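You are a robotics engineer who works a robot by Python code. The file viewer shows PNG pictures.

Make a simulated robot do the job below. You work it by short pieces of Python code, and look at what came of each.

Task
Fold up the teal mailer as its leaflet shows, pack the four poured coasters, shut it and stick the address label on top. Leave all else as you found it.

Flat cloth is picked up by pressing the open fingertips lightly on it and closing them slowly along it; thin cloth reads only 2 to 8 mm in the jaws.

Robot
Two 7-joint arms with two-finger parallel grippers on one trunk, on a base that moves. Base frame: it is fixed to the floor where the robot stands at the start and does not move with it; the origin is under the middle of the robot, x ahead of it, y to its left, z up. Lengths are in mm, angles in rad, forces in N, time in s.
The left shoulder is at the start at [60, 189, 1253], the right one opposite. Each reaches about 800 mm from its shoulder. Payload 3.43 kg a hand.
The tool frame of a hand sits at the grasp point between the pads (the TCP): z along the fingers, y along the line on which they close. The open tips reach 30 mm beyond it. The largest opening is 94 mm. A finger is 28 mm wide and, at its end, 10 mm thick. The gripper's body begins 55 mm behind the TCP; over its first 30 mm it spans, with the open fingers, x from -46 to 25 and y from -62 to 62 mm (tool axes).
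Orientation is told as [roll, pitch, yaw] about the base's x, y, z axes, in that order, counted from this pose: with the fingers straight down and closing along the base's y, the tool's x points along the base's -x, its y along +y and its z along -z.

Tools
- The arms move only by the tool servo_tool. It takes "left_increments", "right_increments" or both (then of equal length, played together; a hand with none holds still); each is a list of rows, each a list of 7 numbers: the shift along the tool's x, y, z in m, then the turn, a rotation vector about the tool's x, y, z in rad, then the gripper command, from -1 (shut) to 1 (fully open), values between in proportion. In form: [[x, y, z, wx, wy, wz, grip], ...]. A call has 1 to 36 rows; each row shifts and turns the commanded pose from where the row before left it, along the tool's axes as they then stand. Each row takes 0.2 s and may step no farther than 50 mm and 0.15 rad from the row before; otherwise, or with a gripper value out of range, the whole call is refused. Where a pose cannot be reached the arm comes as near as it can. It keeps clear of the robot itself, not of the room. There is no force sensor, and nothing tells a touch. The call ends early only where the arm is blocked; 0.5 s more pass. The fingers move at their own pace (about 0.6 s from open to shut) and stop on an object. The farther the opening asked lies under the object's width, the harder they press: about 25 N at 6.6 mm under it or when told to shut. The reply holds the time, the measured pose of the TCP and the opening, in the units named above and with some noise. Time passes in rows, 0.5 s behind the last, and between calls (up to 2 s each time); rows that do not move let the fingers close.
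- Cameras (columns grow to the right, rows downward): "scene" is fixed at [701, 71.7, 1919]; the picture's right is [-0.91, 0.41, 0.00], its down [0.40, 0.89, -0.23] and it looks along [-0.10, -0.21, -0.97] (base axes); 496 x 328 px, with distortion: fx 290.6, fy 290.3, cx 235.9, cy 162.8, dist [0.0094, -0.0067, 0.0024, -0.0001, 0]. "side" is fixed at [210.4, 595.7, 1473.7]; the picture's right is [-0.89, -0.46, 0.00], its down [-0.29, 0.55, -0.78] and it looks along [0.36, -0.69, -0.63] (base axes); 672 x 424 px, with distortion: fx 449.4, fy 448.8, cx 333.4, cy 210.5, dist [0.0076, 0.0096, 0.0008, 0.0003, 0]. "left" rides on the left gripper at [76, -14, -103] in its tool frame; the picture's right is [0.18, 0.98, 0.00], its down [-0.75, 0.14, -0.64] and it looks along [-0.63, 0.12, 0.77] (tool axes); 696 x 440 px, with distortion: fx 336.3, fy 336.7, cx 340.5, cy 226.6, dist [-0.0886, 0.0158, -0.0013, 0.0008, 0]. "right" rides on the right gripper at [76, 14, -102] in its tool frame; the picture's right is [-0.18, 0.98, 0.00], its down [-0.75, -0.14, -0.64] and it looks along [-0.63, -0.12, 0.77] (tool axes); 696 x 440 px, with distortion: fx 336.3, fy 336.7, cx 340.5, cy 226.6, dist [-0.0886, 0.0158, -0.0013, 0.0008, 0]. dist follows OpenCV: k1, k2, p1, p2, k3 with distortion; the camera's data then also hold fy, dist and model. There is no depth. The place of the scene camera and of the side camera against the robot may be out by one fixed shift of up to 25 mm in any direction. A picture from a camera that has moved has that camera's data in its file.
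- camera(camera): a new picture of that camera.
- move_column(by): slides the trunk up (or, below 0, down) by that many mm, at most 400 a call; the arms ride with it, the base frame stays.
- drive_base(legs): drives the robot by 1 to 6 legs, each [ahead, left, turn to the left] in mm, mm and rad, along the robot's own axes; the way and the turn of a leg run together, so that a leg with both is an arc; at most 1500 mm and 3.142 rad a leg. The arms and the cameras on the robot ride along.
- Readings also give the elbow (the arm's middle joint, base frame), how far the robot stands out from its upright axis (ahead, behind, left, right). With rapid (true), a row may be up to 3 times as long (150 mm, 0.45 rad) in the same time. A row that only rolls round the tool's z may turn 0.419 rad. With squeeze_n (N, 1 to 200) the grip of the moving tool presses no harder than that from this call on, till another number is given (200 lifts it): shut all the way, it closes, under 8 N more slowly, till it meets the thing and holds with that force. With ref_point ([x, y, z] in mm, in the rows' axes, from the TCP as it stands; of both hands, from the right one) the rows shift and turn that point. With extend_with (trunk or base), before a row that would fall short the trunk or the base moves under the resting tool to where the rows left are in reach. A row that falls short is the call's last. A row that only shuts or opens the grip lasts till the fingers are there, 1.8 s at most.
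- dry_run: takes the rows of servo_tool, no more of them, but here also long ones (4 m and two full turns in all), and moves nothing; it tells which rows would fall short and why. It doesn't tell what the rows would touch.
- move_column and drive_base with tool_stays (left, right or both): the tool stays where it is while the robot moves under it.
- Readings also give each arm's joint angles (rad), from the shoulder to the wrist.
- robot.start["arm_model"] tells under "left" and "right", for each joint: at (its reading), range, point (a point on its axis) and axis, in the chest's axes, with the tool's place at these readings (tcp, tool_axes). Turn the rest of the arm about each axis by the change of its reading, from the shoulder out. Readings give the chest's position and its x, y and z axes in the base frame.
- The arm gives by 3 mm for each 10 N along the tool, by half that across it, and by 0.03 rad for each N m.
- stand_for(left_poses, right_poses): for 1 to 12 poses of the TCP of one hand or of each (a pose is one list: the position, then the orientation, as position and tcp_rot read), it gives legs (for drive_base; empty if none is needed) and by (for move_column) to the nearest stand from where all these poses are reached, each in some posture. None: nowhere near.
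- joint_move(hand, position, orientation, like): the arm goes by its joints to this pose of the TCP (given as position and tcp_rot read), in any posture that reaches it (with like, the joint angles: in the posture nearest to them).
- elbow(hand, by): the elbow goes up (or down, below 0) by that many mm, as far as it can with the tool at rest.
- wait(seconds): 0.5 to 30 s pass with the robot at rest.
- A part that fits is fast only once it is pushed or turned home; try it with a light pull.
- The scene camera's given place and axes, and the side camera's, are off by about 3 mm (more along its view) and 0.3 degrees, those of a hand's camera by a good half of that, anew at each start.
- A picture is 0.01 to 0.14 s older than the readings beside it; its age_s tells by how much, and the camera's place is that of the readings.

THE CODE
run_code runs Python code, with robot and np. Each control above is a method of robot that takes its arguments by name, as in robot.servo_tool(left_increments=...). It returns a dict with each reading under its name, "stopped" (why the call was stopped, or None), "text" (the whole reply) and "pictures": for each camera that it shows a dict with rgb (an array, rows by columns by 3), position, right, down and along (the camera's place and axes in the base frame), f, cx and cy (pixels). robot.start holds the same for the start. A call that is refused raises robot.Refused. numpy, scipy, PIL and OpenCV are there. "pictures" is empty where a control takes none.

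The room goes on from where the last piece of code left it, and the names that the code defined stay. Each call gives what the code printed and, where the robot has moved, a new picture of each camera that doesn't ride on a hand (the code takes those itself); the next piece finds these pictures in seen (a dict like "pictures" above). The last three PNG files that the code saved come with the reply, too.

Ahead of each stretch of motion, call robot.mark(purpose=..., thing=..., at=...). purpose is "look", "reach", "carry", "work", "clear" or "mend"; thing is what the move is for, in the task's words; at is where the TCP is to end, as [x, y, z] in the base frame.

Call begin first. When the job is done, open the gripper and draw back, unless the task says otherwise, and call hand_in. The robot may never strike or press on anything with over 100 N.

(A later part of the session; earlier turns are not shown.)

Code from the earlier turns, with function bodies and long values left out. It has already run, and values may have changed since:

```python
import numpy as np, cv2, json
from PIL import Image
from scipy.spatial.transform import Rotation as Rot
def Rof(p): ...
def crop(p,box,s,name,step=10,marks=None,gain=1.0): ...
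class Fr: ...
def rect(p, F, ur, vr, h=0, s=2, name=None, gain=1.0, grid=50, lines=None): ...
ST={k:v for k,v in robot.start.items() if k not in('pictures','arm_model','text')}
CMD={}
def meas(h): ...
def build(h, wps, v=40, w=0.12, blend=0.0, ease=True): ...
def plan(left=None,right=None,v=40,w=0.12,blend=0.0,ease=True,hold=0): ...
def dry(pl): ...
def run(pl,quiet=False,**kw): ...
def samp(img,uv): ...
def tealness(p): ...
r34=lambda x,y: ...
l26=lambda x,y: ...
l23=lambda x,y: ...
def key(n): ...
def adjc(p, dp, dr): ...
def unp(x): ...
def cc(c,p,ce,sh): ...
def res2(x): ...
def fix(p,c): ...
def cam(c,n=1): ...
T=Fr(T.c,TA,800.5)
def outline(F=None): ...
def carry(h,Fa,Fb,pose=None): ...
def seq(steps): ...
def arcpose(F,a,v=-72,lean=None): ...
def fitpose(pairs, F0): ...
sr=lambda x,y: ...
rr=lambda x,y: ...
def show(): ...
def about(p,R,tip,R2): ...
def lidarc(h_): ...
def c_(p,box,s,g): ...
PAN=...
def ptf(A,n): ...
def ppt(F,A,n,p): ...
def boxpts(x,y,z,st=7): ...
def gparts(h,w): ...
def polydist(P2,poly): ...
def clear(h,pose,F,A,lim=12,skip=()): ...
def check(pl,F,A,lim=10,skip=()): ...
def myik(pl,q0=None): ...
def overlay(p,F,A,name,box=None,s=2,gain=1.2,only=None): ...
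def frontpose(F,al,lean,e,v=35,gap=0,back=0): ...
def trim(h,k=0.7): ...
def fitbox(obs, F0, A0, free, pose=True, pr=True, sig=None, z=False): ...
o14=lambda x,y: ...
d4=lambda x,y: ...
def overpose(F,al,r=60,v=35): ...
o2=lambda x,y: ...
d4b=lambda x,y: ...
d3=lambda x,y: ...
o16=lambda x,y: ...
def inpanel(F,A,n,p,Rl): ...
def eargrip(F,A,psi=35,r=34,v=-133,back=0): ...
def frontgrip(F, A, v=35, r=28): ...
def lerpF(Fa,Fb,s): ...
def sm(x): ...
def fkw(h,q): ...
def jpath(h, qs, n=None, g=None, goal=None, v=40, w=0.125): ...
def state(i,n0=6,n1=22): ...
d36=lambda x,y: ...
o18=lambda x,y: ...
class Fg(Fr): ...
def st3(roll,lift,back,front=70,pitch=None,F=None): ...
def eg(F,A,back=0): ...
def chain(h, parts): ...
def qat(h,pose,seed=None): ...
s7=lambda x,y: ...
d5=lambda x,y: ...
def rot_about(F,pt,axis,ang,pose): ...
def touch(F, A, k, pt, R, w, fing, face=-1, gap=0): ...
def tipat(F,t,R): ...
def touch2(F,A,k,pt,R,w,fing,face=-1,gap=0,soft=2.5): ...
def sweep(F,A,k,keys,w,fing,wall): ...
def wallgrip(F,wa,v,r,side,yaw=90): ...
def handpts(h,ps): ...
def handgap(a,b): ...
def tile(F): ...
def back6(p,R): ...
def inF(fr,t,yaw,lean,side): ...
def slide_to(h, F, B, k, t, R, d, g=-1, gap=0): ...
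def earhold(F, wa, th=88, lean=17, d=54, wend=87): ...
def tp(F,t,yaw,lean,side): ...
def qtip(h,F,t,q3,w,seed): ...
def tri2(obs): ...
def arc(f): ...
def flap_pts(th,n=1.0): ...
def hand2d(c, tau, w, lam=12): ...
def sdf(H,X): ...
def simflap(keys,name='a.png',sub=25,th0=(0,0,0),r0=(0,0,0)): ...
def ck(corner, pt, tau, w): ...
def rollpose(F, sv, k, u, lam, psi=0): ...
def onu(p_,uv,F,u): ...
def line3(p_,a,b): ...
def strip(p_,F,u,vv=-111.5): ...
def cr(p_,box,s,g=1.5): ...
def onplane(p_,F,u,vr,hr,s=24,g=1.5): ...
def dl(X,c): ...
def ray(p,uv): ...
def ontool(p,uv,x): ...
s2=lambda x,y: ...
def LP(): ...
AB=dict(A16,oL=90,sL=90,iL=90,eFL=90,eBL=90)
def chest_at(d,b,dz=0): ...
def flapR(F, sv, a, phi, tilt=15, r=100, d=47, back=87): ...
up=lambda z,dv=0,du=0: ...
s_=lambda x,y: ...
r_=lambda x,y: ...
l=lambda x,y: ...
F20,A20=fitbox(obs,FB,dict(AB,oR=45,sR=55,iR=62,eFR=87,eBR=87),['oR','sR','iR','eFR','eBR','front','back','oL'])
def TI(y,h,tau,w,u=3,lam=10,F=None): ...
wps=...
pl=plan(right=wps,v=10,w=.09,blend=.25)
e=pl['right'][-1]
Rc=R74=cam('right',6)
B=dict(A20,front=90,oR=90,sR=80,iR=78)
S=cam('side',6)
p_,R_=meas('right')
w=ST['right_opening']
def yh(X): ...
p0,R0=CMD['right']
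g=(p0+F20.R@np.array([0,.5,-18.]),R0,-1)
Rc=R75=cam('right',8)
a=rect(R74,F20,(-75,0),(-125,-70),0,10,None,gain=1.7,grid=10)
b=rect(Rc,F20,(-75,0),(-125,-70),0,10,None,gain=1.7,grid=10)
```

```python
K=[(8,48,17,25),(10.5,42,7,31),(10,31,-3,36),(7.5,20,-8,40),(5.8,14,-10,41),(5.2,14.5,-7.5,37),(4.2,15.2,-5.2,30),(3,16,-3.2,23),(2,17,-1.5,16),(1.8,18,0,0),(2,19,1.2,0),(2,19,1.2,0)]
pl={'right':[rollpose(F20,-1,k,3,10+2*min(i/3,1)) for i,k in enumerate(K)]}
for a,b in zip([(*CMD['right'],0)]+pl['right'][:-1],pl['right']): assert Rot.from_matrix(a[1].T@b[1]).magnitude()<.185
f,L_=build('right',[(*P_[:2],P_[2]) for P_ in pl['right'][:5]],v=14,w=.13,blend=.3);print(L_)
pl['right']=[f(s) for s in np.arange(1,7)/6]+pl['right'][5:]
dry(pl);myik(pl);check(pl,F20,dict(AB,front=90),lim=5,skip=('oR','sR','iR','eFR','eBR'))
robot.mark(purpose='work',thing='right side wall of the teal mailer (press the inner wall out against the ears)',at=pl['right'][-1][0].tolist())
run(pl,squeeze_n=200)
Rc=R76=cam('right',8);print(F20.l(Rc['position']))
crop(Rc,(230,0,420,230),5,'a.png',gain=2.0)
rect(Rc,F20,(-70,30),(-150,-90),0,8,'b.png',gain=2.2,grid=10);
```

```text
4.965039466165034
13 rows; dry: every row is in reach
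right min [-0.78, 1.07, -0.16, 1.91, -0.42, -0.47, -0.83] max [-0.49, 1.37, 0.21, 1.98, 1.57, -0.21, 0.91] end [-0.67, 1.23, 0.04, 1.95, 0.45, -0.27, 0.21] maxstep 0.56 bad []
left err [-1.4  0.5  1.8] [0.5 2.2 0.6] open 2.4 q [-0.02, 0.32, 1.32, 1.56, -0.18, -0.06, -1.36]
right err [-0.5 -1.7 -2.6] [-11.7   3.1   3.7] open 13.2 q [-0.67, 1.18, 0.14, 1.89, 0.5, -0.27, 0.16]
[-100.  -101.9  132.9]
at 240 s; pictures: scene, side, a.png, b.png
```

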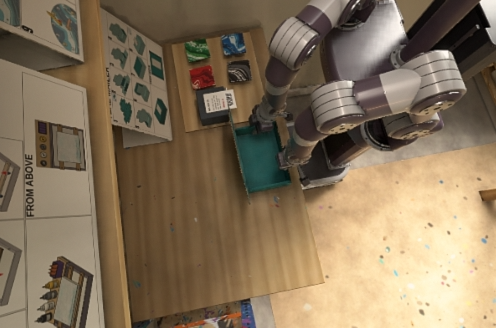

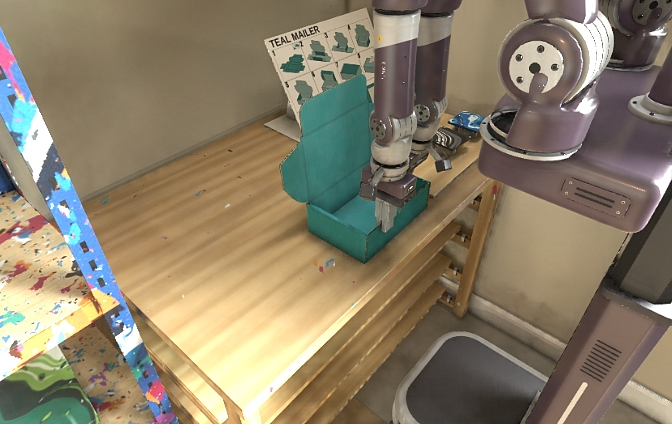

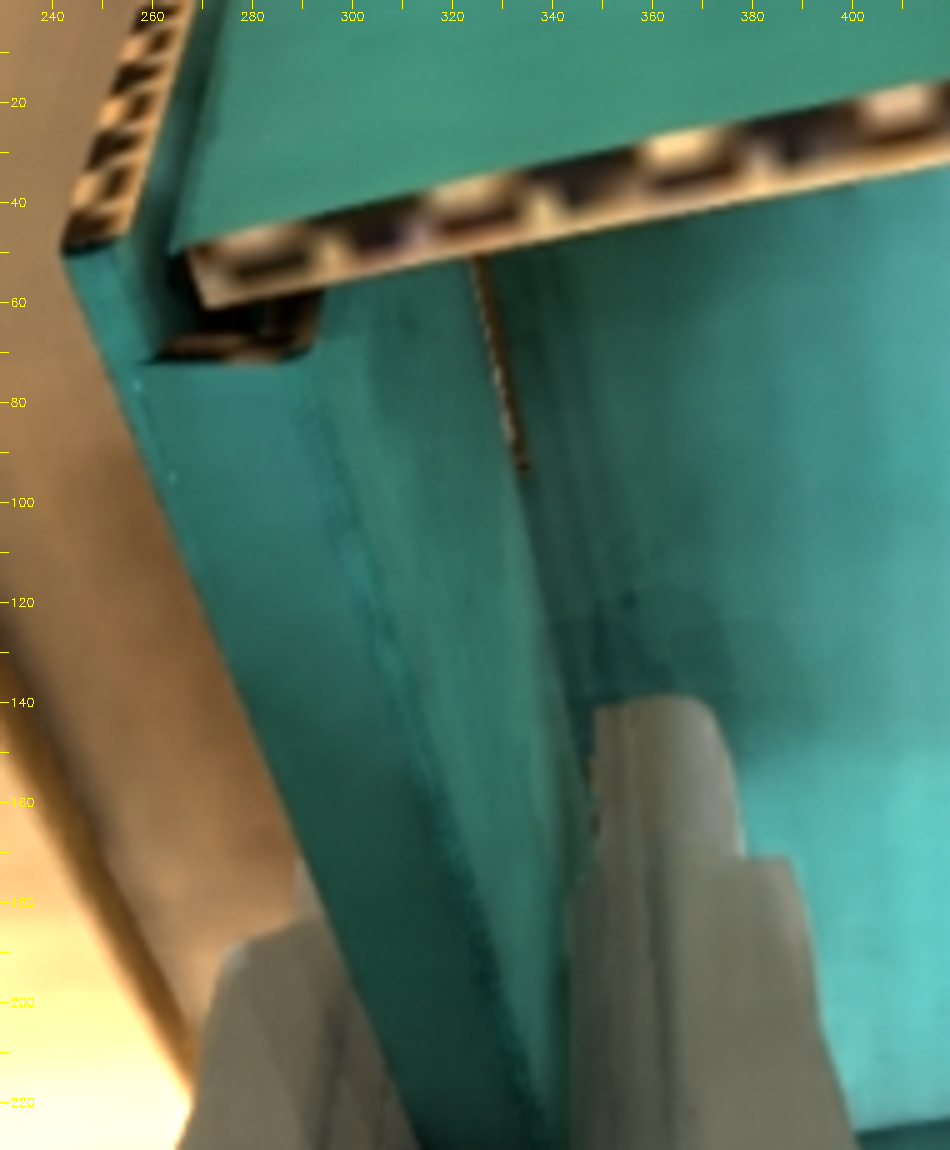

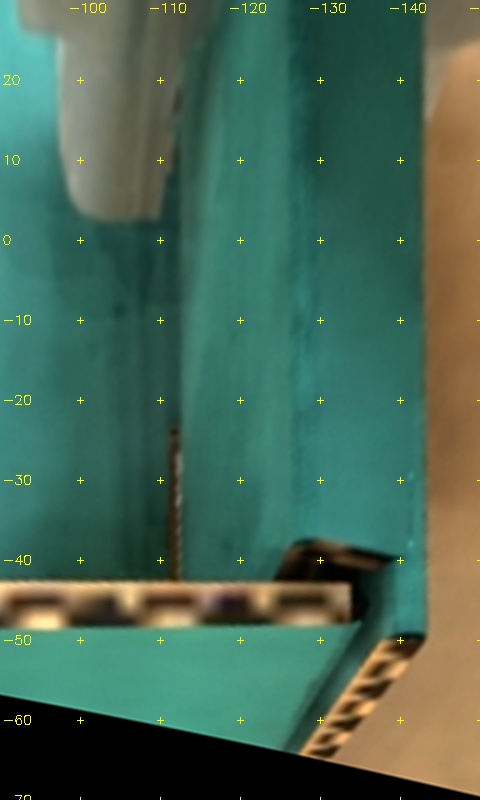

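```python
import inspect
Rc=cam('right',3)
show()
```

```text
left pos [437.4 -62.9 886.9] err [-1.4  0.5  1.8] [0.5 2.2 0.6] open 2.4 q [-0.017, 0.321, 1.321, 1.564, -0.178, -0.058, -1.361]
right pos [ 470.8 -244.8  850.6] err [-0.5 -1.7 -2.6] [-11.7   3.1   3.7] open 13.2 q [-0.674, 1.18, 0.145, 1.888, 0.504, -0.271, 0.161]
chest [120.7, -177.0, 1258.4] [-0.0011, -0.0091, 1.0] [-826.0, 164.0]
at 240 s; pictures: none, as the robot has not moved
```

```python
Image.fromarray(np.asarray(Rc['rgb']).astype(np.uint8)).resize((1392,880)).save('a.png')
rect(Rc,F20,(-70,30),(-150,-90),0,8,'b.png',grid=10)
S=cam('side',3);Image.fromarray(np.asarray(S['rgb']).astype(np.uint8)).resize((1344,848)).save('c.png')
```

```text
at 240 s; pictures: a.png, b.png, c.png
```

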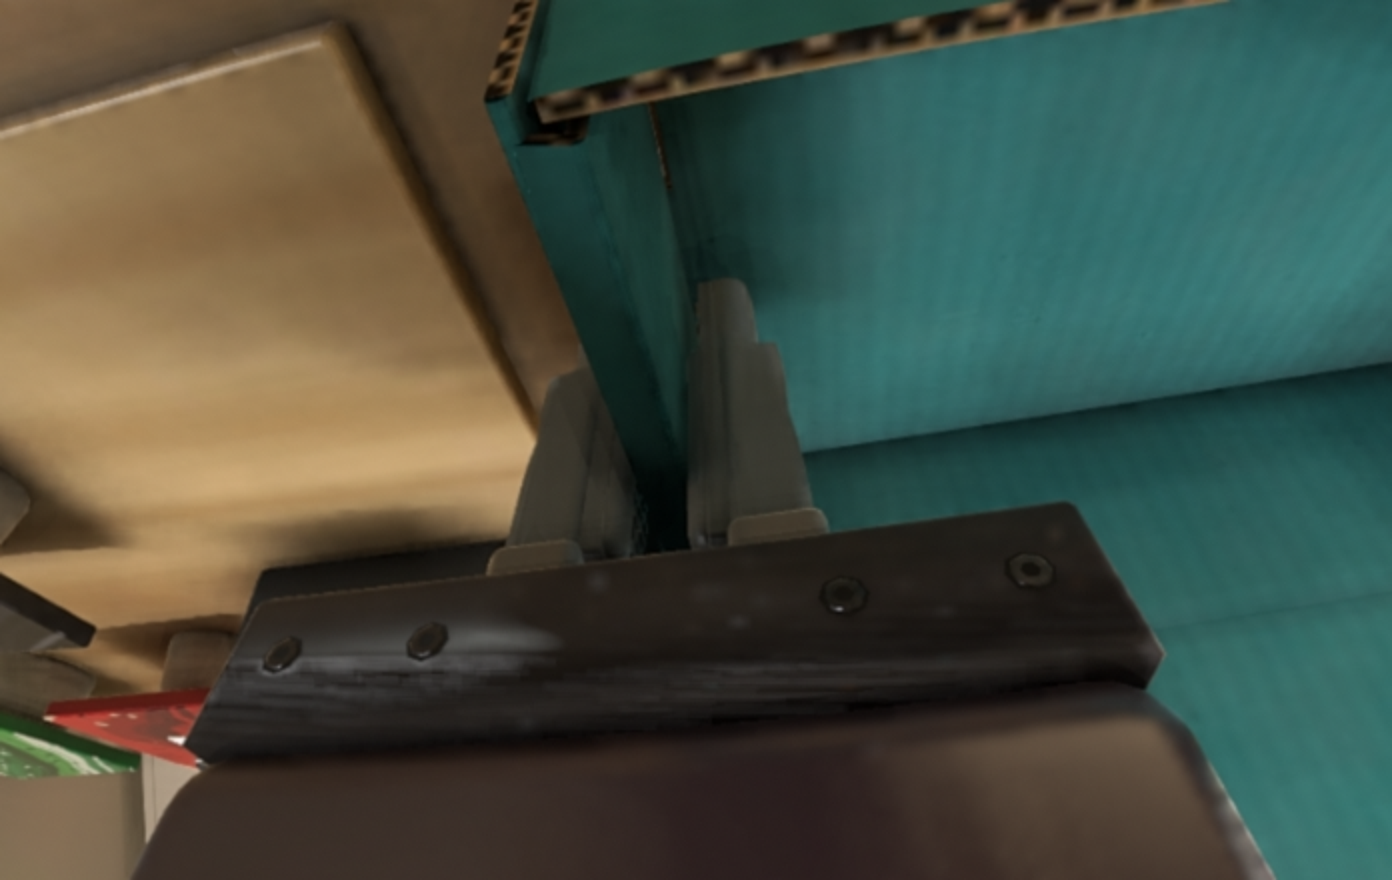

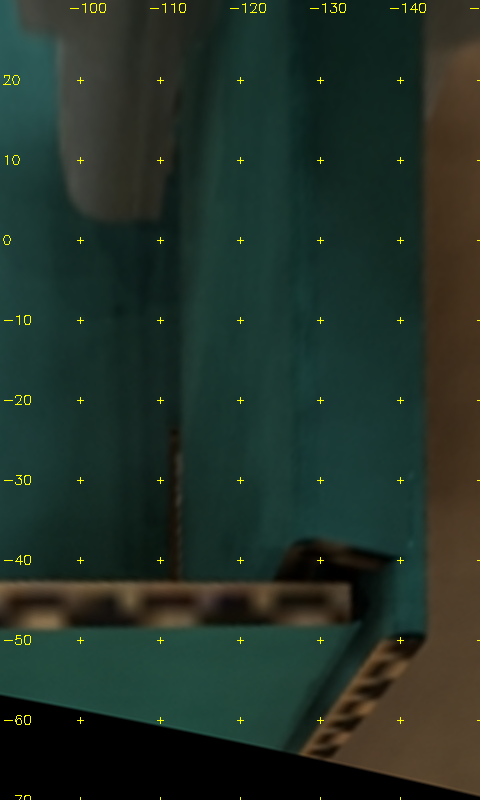

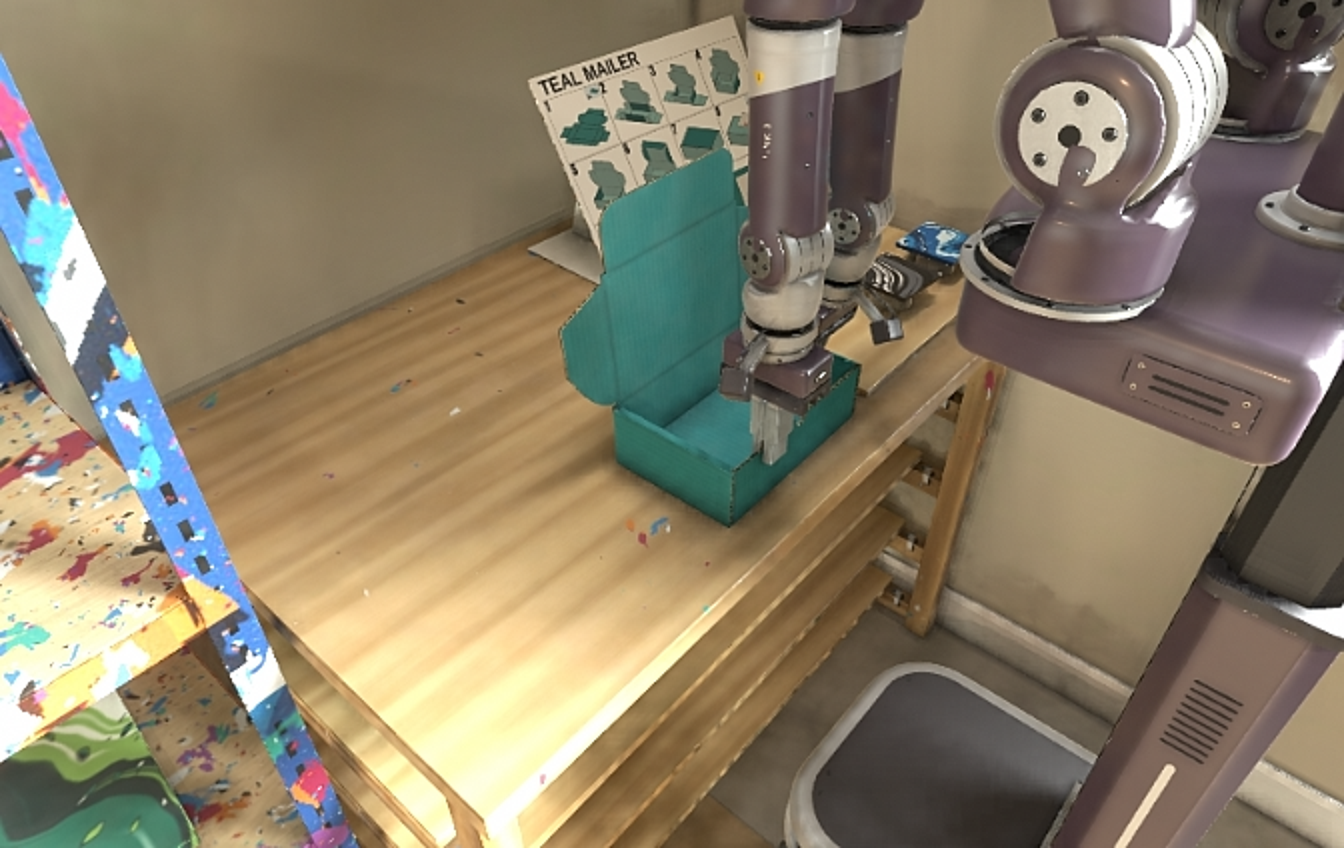

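```python
ks=[(1.8,16,.6,0),(1.5,11,-.3,0),(1.3,7,-1,0),(1.2,5.5,-1,0)]
pl={'right':[rollpose(F20,-1,k,3,12) for k in ks]}
print([np.round(F20.l(p[0]),1) for p in pl['right']], F20.l(meas('right')[0]))
robot.mark(purpose='work',thing='right side wall of the mailer (press tabs into slots)',at=pl['right'][-1][0].tolist())
r=run(pl,squeeze_n=14)
Rc=cam('right',3)
Image.fromarray(np.asarray(Rc['rgb']).astype(np.uint8)).resize((1392,880)).save('a.png')
rect(Rc,F20,(-70,30),(-150,-90),0,8,'b.png',grid=10,gain=1.6)
```

```text
[array([  -3.1, -115.5,   47.8]), array([  -3.1, -115.3,   42.8]), array([  -3.1, -115.1,   38.8]), array([  -3.1, -115.2,   37.3])] [  -3.3 -117.5   48.2]
left err [-1.3  0.1  1.4] [0.1 0.3 0.6] open 2.4 q [-0.02, 0.33, 1.32, 1.56, -0.18, -0.06, -1.36]
right err [-1.3 -1.9  4.7] [ 8.5 -1.5  3. ] open 13.6 q [-0.68, 1.21, 0.13, 1.87, 0.58, -0.26, 0.09]
at 242 s; pictures: scene, side, a.png, b.png
```

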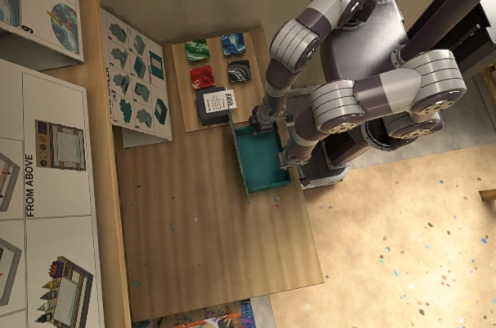

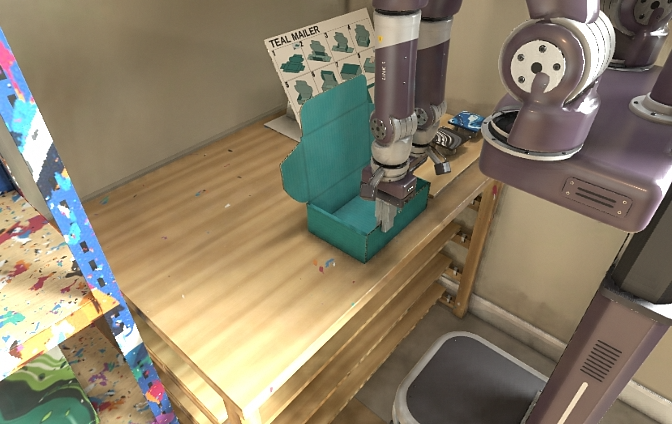

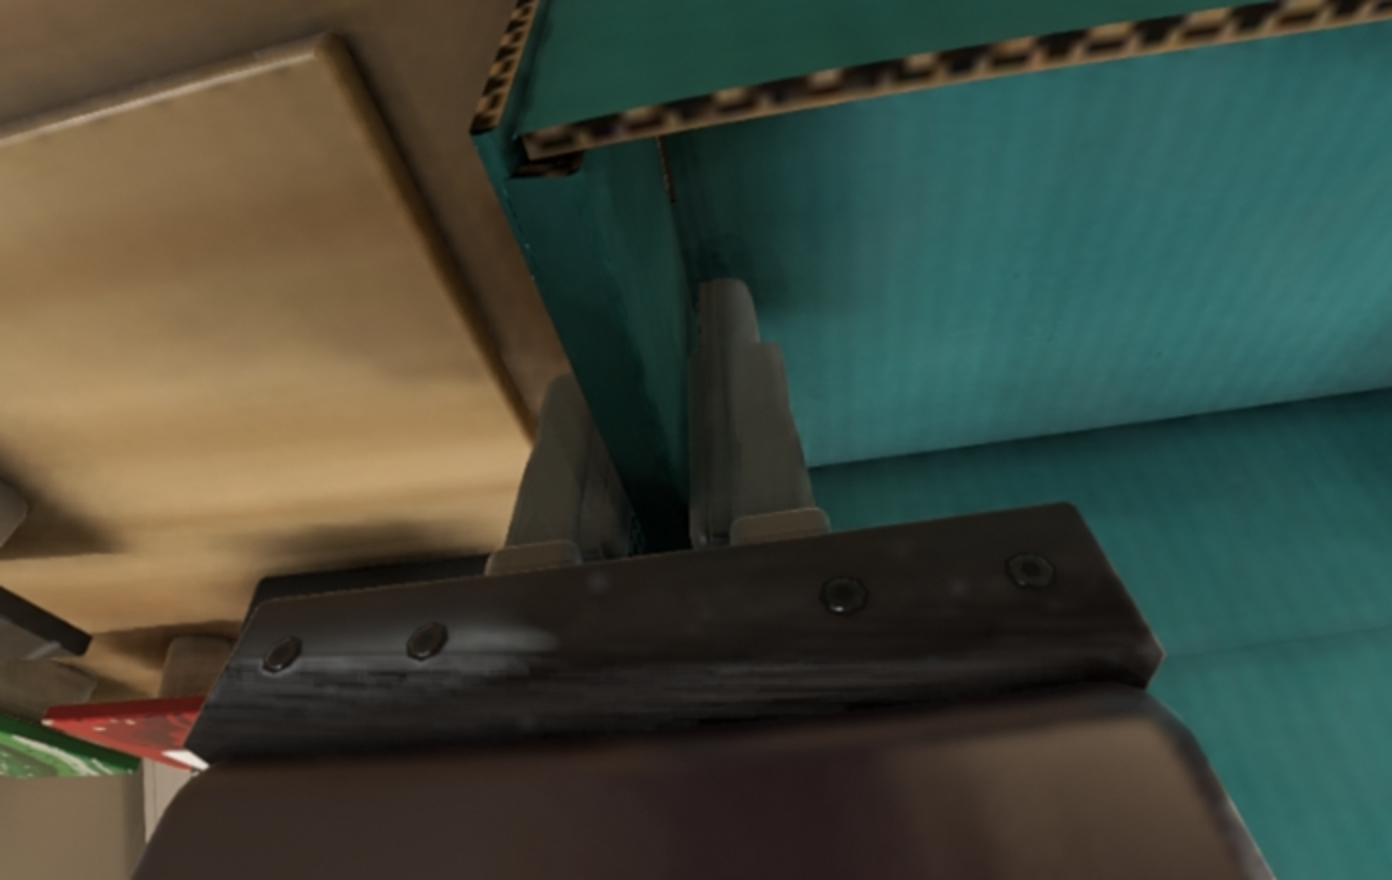

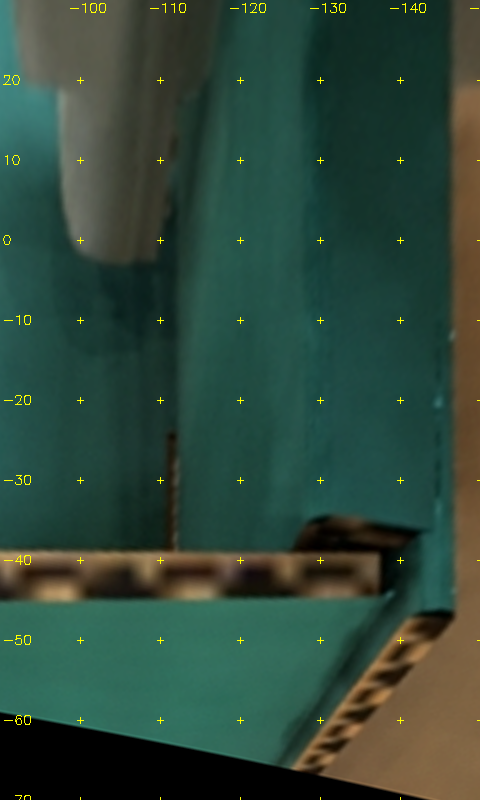

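```python
ks=[(1.5,11,-0.3,26),(1.5,12,0,26)]
pl={'right':[rollpose(F20,-1,k,3,12) for k in ks]}
robot.mark(purpose='clear',thing='right side wall of the mailer',at=pl['right'][-1][0].tolist())
r=run(pl,squeeze_n=200)
Rc=cam('right',3)
Image.fromarray(np.asarray(Rc['rgb']).astype(np.uint8)).resize((1392,880)).save('a.png')
rect(Rc,F20,(-70,30),(-150,-90),0,8,'b.png',grid=10,gain=1.6)
```

```text
left err [ 0.3 -0.9  0.4] [-1.7  1.7 -2.4] open 2.4 q [-0.02, 0.34, 1.31, 1.57, -0.19, -0.07, -1.35]
right err [ 0.1 -0.9 -1.6] [-1.1 -0.3  4.6] open 26.8 q [-0.68, 1.2, 0.14, 1.87, 0.55, -0.26, 0.12]
at 243 s; pictures: scene, side, a.png, b.png
```

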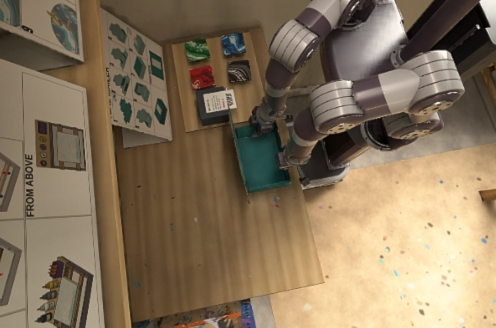

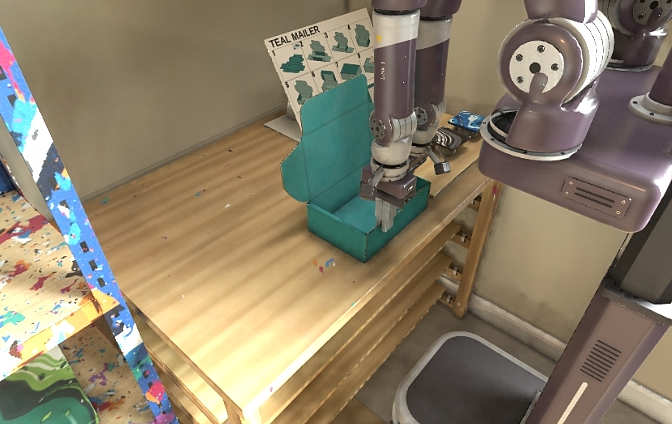

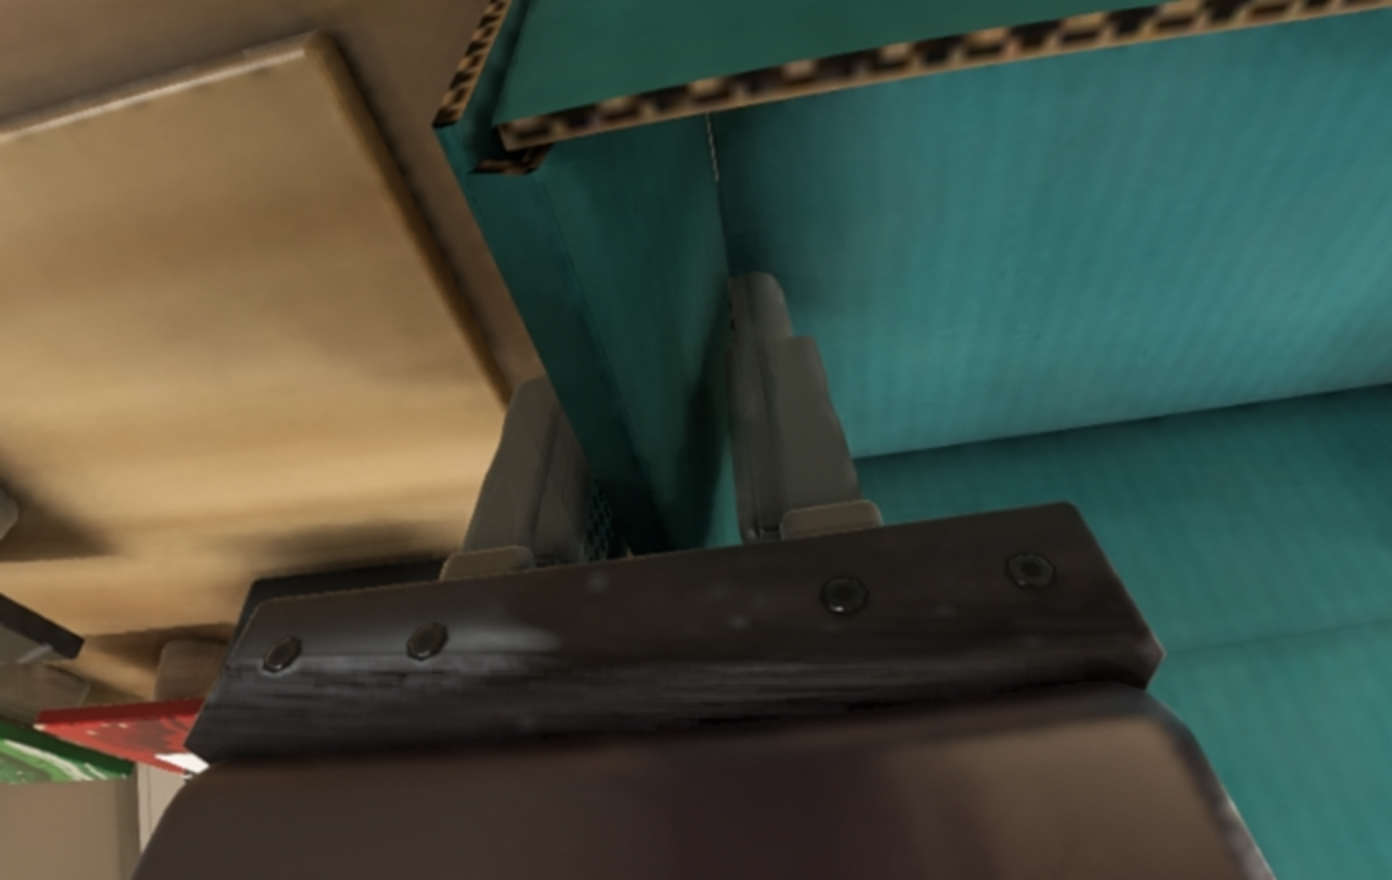

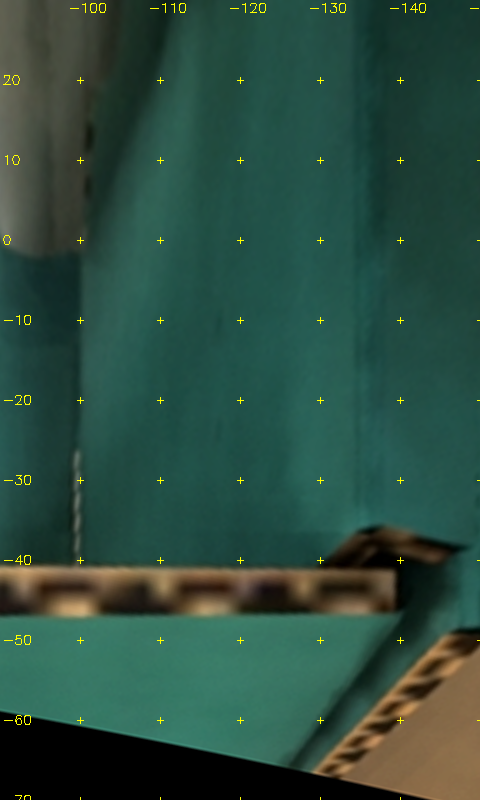

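```python
Lc=cam('left',4)
Image.fromarray(np.clip(np.asarray(Lc['rgb'],float)*1.3,0,255).astype(np.uint8)).resize((1392,880),Image.BICUBIC).save('a.png')
pics=[k for k,v in globals().items() if isinstance(v,dict) and 'rgb' in v]
print(pics)
print(F20.l(Rc['position']),F20.l(Lc['position']))
print(PAN.keys()); print({k:PAN[k] for k in PAN if k[0] in 'osi'})
```

```text
['S0', 'D0', 'L0', 'Dc', 'Sc', 'Lc', 'Rc', 'D1', 'L1', 'L2', 'L3', 'L4', 'L5', 'L6', 'S1', 'D2', 'S1raw', 'S2', 'Dq', 'Rq', 'Sq', 'R4', 'R5', 'R6', 'D3', 'L7', 'R7', 'R8', 'D4', 'L8', 'S3', 'R9', 'D5', 'L9', 'D6', 'R10', 'S4', 'L10', 'R11', 'S5', 'L11', 'L12', 'D7', 'L13', 'D8', 'L14', 'L15', 'D9', 'L16', 'D10', 'L17', 'D11', 'L18', 'D12', 'L19', 'D13', 'S6', 'R12', 'D14', 'S7', 'R13', 'L20', 'D15', 'S8', 'R14', 'L21', 'R15', 'D16', 'D17', 'S9', 'R16', 'L22', 'D18', 'S10', 'L23', 'R17', 'D19', 'S11', 'R18', 'D20', 'S20', 'R20', 'D21', 'S21', 'R21', 'D22', 'S22', 'R22', 'D23', 'S23', 'R23', 'D24', 'S24', 'R24', 'L24', 'D25', 'S25', 'R25', 'L25', 'D26', 'S26', 'R26', 'L26', 'D27', 'S27', 'R27', 'L27', 'D28', 'S28', 'R28', 'L28', 'D29', 'S29', 'R29', 'L29', 'D30', 'S30', 'R30', 'L30', 'D31', 'S31', 'R31', 'L31', 'D32', 'S32', 'R32', 'L32', 'D33', 'S33', 'R33', 'D34', 'S34', 'R34', 'D35', 'S35', 'R35', 'D36', 'S36', 'R36', 'D37', 'S37', 'R37', 'D38', 'S38', 'R38', 'D39', 'S39', 'R39', 'D40', 'S40', 'R40', 'D41', 'S41', 'R41', 'L41', 'D42', 'R42', 'L42', 'D43', 'R43', 'S43', 'D44', 'R44', 'S44', 'L44', 'S', 'R45', 'R46', 'R47', 'R48', 'R49', 'R50', 'R51', 'R52', 'R53', 'R54', 'R55', 'L56', 'S56', 'L57', 'S57', 'R57', 'S58', 'L58', 'R58', 'R59', 'R60', 'R61', 'S62', 'L62', 'R62', 'L63', 'S63', 'C', 'L64', 'S64', 'R64', 'L65', 'L66', 'L67', 'L68', 'L69', 'L70', 'S71', 'R71', 'C71', 'L71', 'L72', 'R72', 'L73', 'R73',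 'S73', 'R74', 'R75', 'R76']
[-99.9 -99.  127.6] [-88.1 128.3 183.9]
dict_keys(['floor', 'front', 'back', 'lid', 'tuck', 'eFL', 'eBL', 'dL', 'oL', 'sL', 'iL', 'eFR', 'eBR', 'dR', 'oR', 'sR', 'iR'])
{'oL': ('floor', (0, 117), (1, 0, 0), [(78, 117), (78, 190.3), (-78, 190.3), (-78, 117)]), 'sL': ('oL', (0, 190.3), (1, 0, 0), [(73, 190.3), (73, 196.8), (-73, 196.8), (-73, 190.3)]), 'iL': ('sL', (0, 196.8), (1, 0, 0), [(72.5, 196.8), (70.5, 267.7), (-70.5, 267.7), (-72.5, 196.8)]), 'oR': ('floor', (0, -117), (-1, 0, 0), [(78, -117), (78, -190.3), (-78, -190.3), (-78, -117)]), 'sR': ('oR', (0, -190.3), (-1, 0, 0), [(73, -190.3), (73, -196.8), (-73, -196.8), (-73, -190.3)]), 'iR': ('sR', (0, -196.8), (-1, 0, 0), [(72.5, -196.8), (70.5, -267.7), (-70.5, -267.7), (-72.5, -196.8)])}
at 243 s; pictures: a.png
```

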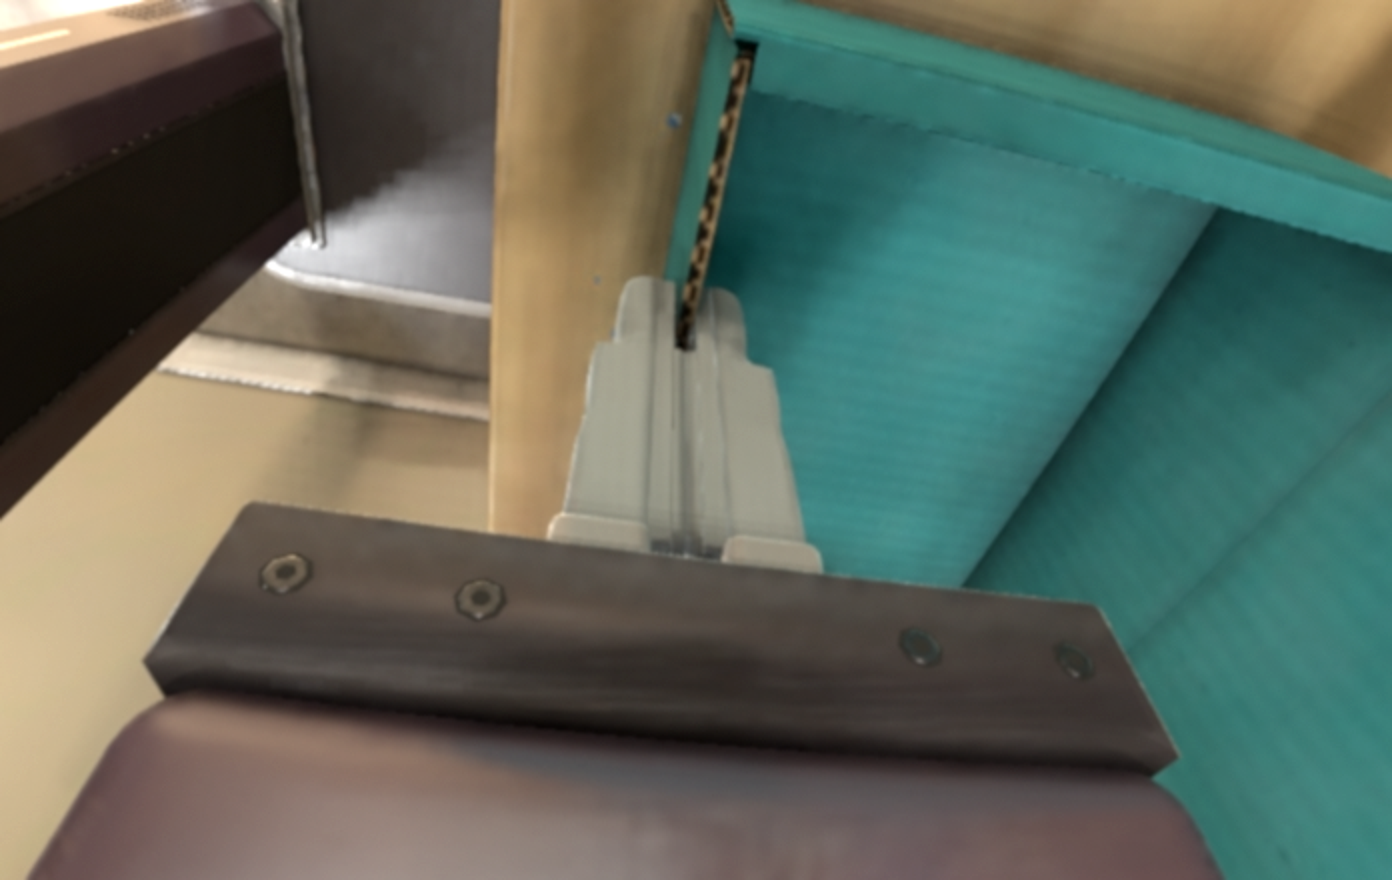

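```python
R77=Rc
def tile(names,box,s,cols,gain=1.5):
    ims=[]
    for n in names:
        p=globals()[n];rgb=np.clip(np.asarray(p['rgb'],float)*gain,0,255).astype(np.uint8)
        im=np.array(Image.fromarray(rgb).crop(box).resize((int((box[2]-box[0])*s),int((box[3]-box[1])*s)),Image.BICUBIC))
        cv2.putText(im,n,(5,20),0,0.7,(255,255,0),2);ims.append(im)
    while len(ims)%cols: ims.append(ims[0]*0)
    return np.vstack([np.hstack(ims[i:i+cols]) for i in range(0,len(ims),cols)])
Image.fromarray(tile(['R48','R49','R50','R51','R52','R53','R54','R55','R57','R58','R59','R60'],(180,0,480,280),1.5,4)).save('a.png')
Image.fromarray(tile(['L64','L65','L66','L67','L68','L69','L70','L71'],(200,0,500,280),1.5,4)).save('b.png')
Image.fromarray(tile(['R61','R62','R64','R71','R73','R74','R75','R76'],(180,0,480,280),1.5,4)).save('c.png')
```

```text
at 243 s; pictures: a.png, b.png, c.png
```

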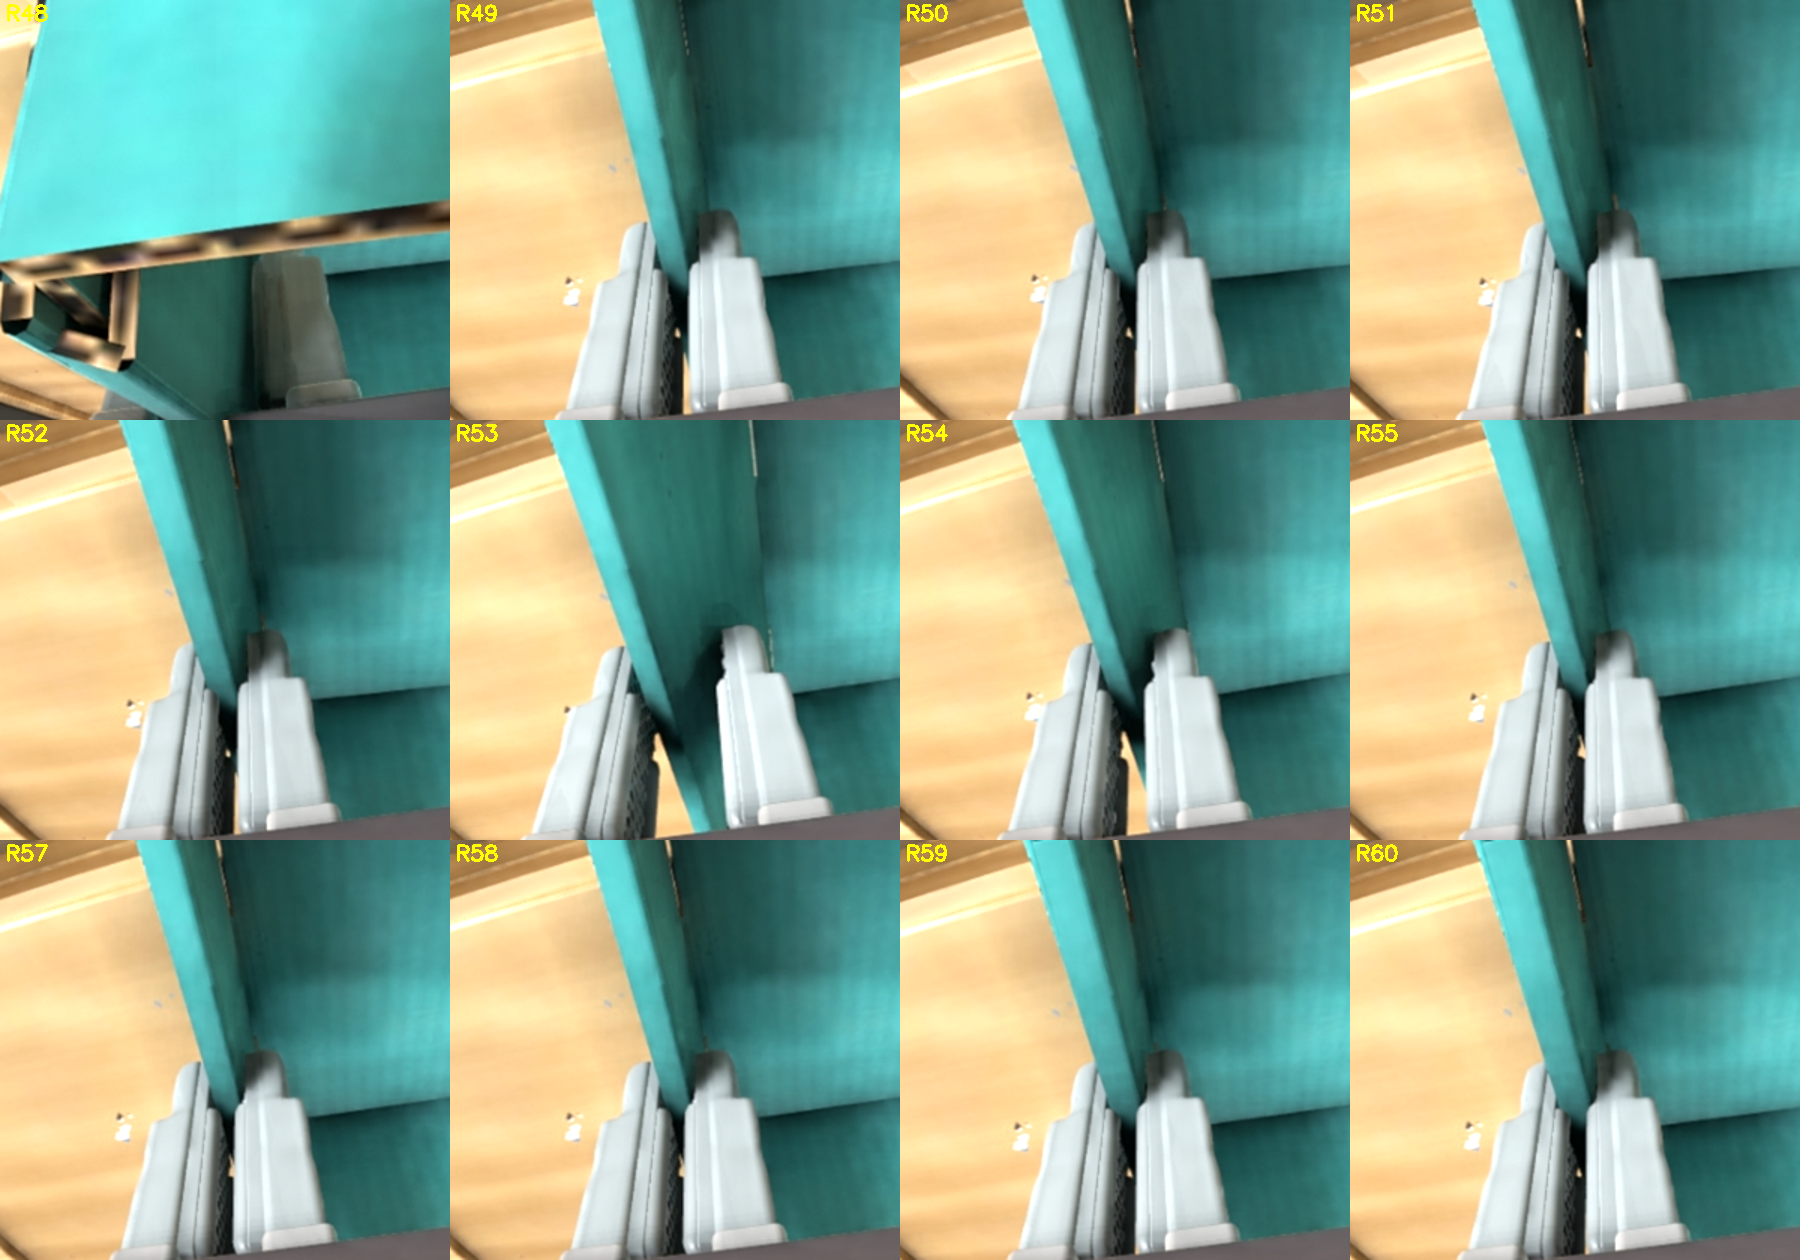

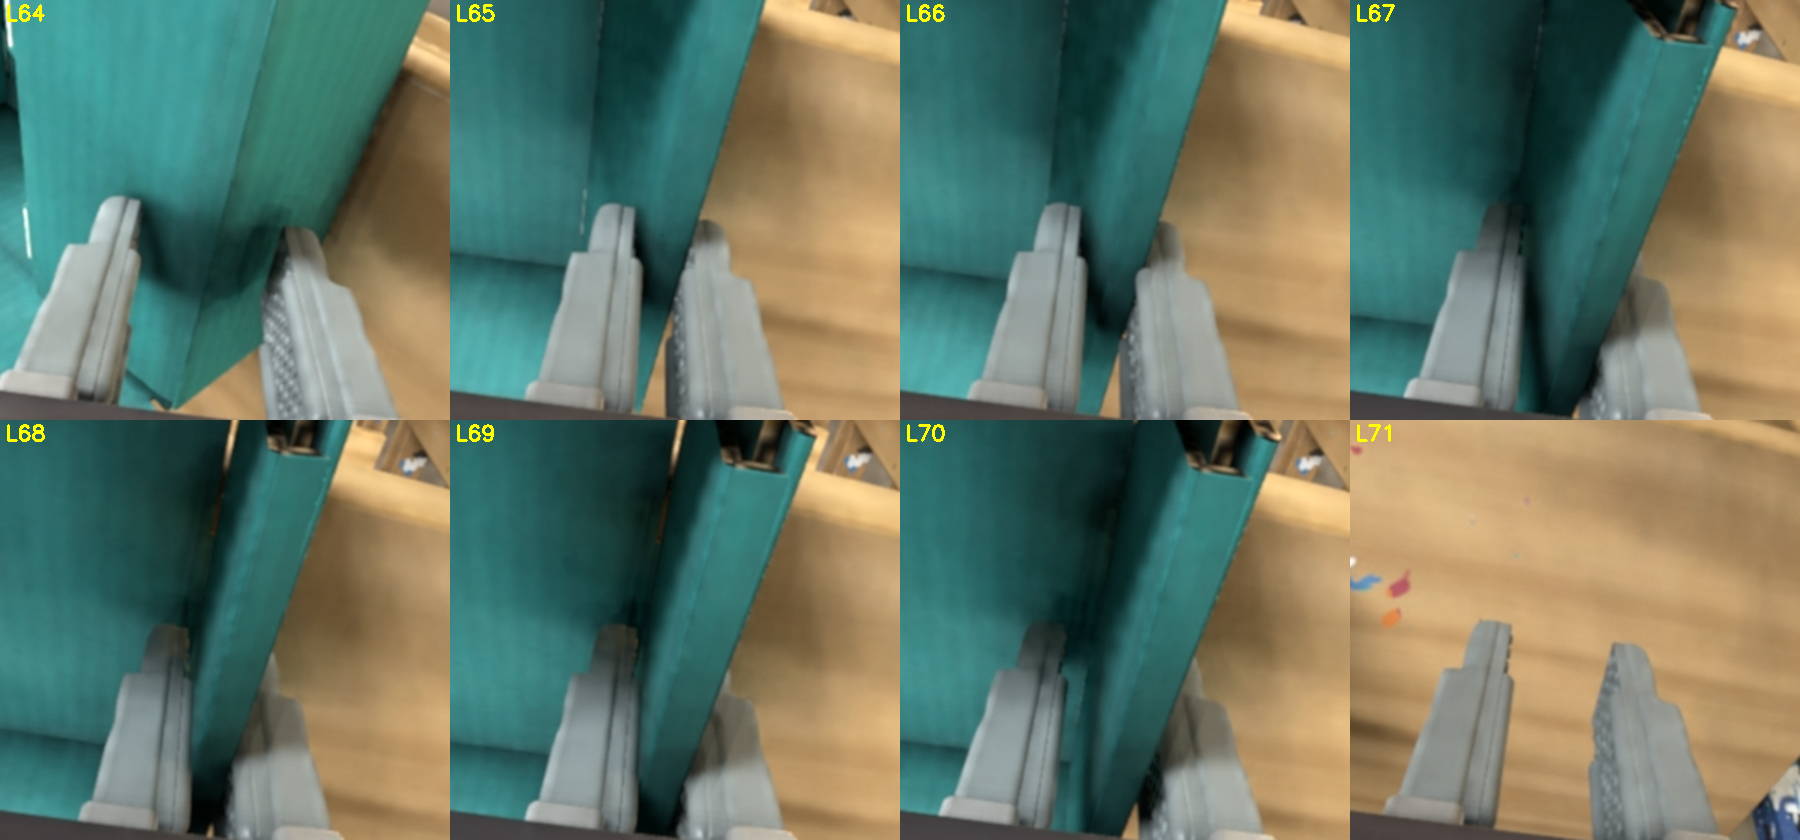

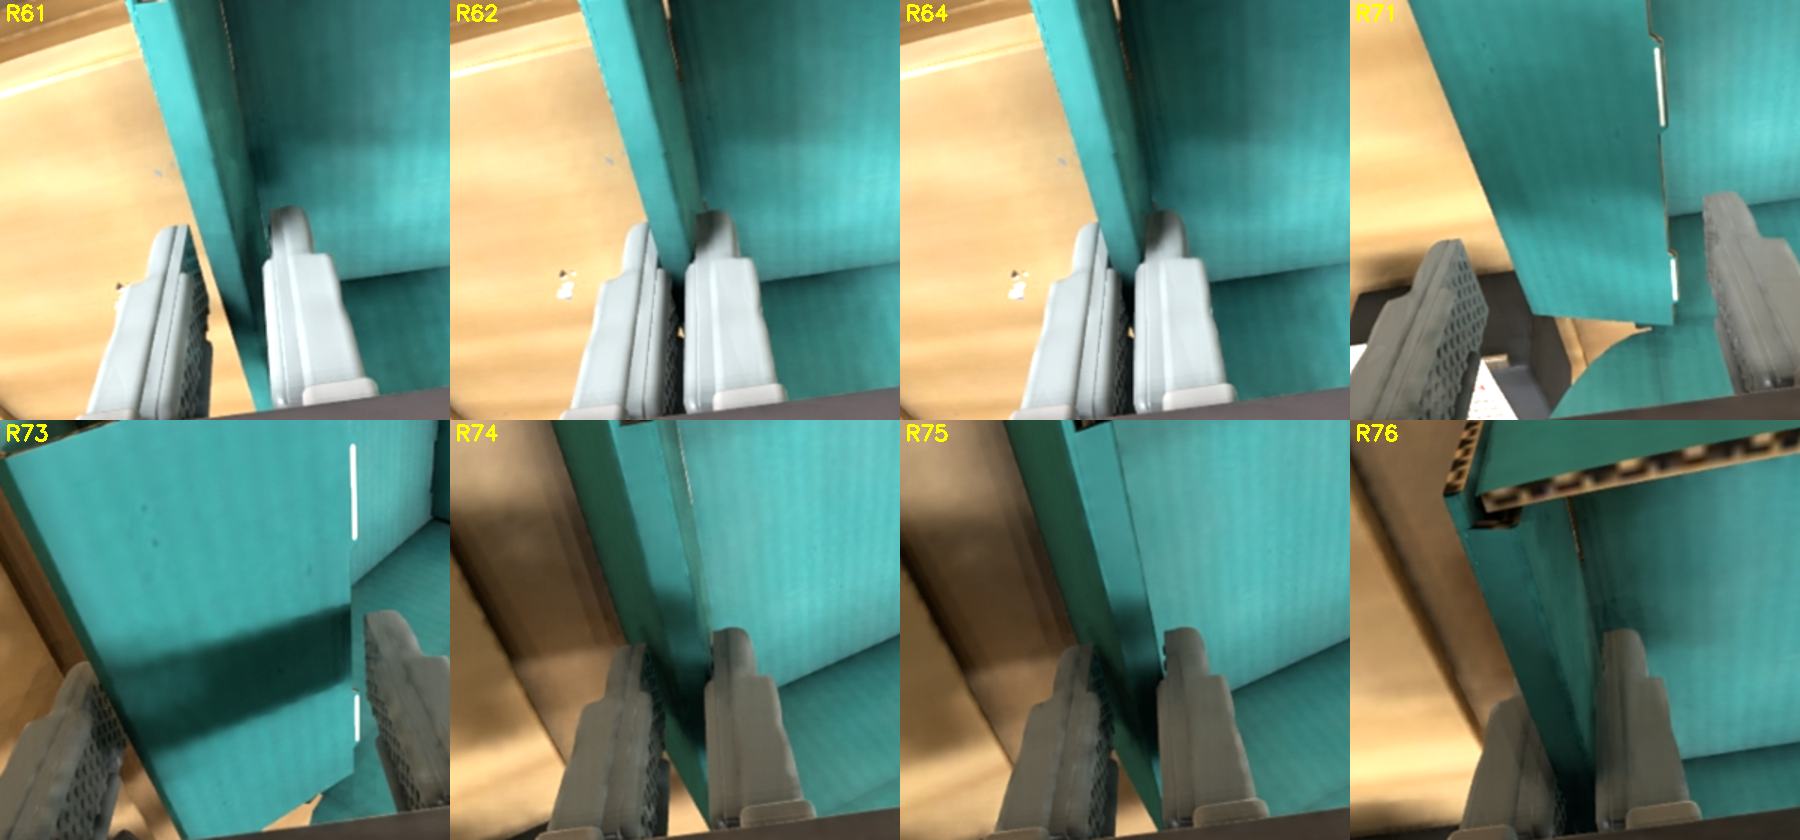

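```python
def endview(p,F,u0,vr,hr,s=20,gain=1.8,lab=''):
    V,H=np.meshgrid(np.arange(vr[1],vr[0],-1/s),np.arange(hr[1],hr[0],-1/s))
    X=F.w(np.stack([np.full(V.size,u0),V.ravel(),H.ravel()],1))
    Y=(X-p['position'])@Rof(p).T; x=Y[:,0]/Y[:,2];y=Y[:,1]/Y[:,2];r2=x*x+y*y;k1,k2,p1,p2,k3=p['dist']
    f=1+k1*r2+k2*r2*r2; xd=x*f+2*p1*x*y+p2*(r2+2*x*x); yd=y*f+p1*(r2+2*y*y)+2*p2*x*y
    mx=(p['f']*xd+p['cx']);my=(p['fy']*yd+p['cy'])
    im=cv2.remap(np.clip(np.asarray(p['rgb'],float)*gain,0,255).astype(np.uint8),mx.reshape(V.shape).astype('f4'),my.reshape(V.shape).astype('f4'),cv2.INTER_CUBIC)
    for h in range(int(hr[0])+1,int(hr[1])):
        if h%5==0:
            cv2.putText(im,str(h),(2,int((hr[1]-h)*s)+4),0,0.45,(255,255,0),1)
            for v in range(int(vr[0]),int(vr[1])):
                if v%5==0: cv2.drawMarker(im,(int((vr[1]-v)*s),int((hr[1]-h)*s)),(255,255,0),cv2.MARKER_CROSS,7,1)
    for v in range(int(vr[0]),int(vr[1])):
        if v%5==0: cv2.putText(im,str(v),(int((vr[1]-v)*s)-12,12),0,0.45,(255,255,0),1)
    cv2.putText(im,lab,(30,im.shape[0]-10),0,0.7,(255,255,0),2)
    return im
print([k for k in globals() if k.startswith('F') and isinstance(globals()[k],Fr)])
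for n in ['F17','F18','F19','F20']:
    if n in globals(): print(n,T.l(globals()[n].w([0,0,0])),np.degrees(np.arctan2(*(T.R.T@globals()[n].R)[[1,0],0])))
Image.fromarray(np.hstack([endview(R76,F20,-73,(-126,-102),(58,86),lab='R76'),endview(R77,F20,-73,(-126,-102),(58,86),lab='R77')])).save('a.png')
```

```text
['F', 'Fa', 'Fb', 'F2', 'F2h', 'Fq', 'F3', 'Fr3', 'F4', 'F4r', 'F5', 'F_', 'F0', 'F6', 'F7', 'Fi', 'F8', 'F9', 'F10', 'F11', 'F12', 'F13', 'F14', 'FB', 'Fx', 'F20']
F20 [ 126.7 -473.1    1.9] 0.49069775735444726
at 243 s; pictures: a.png
```

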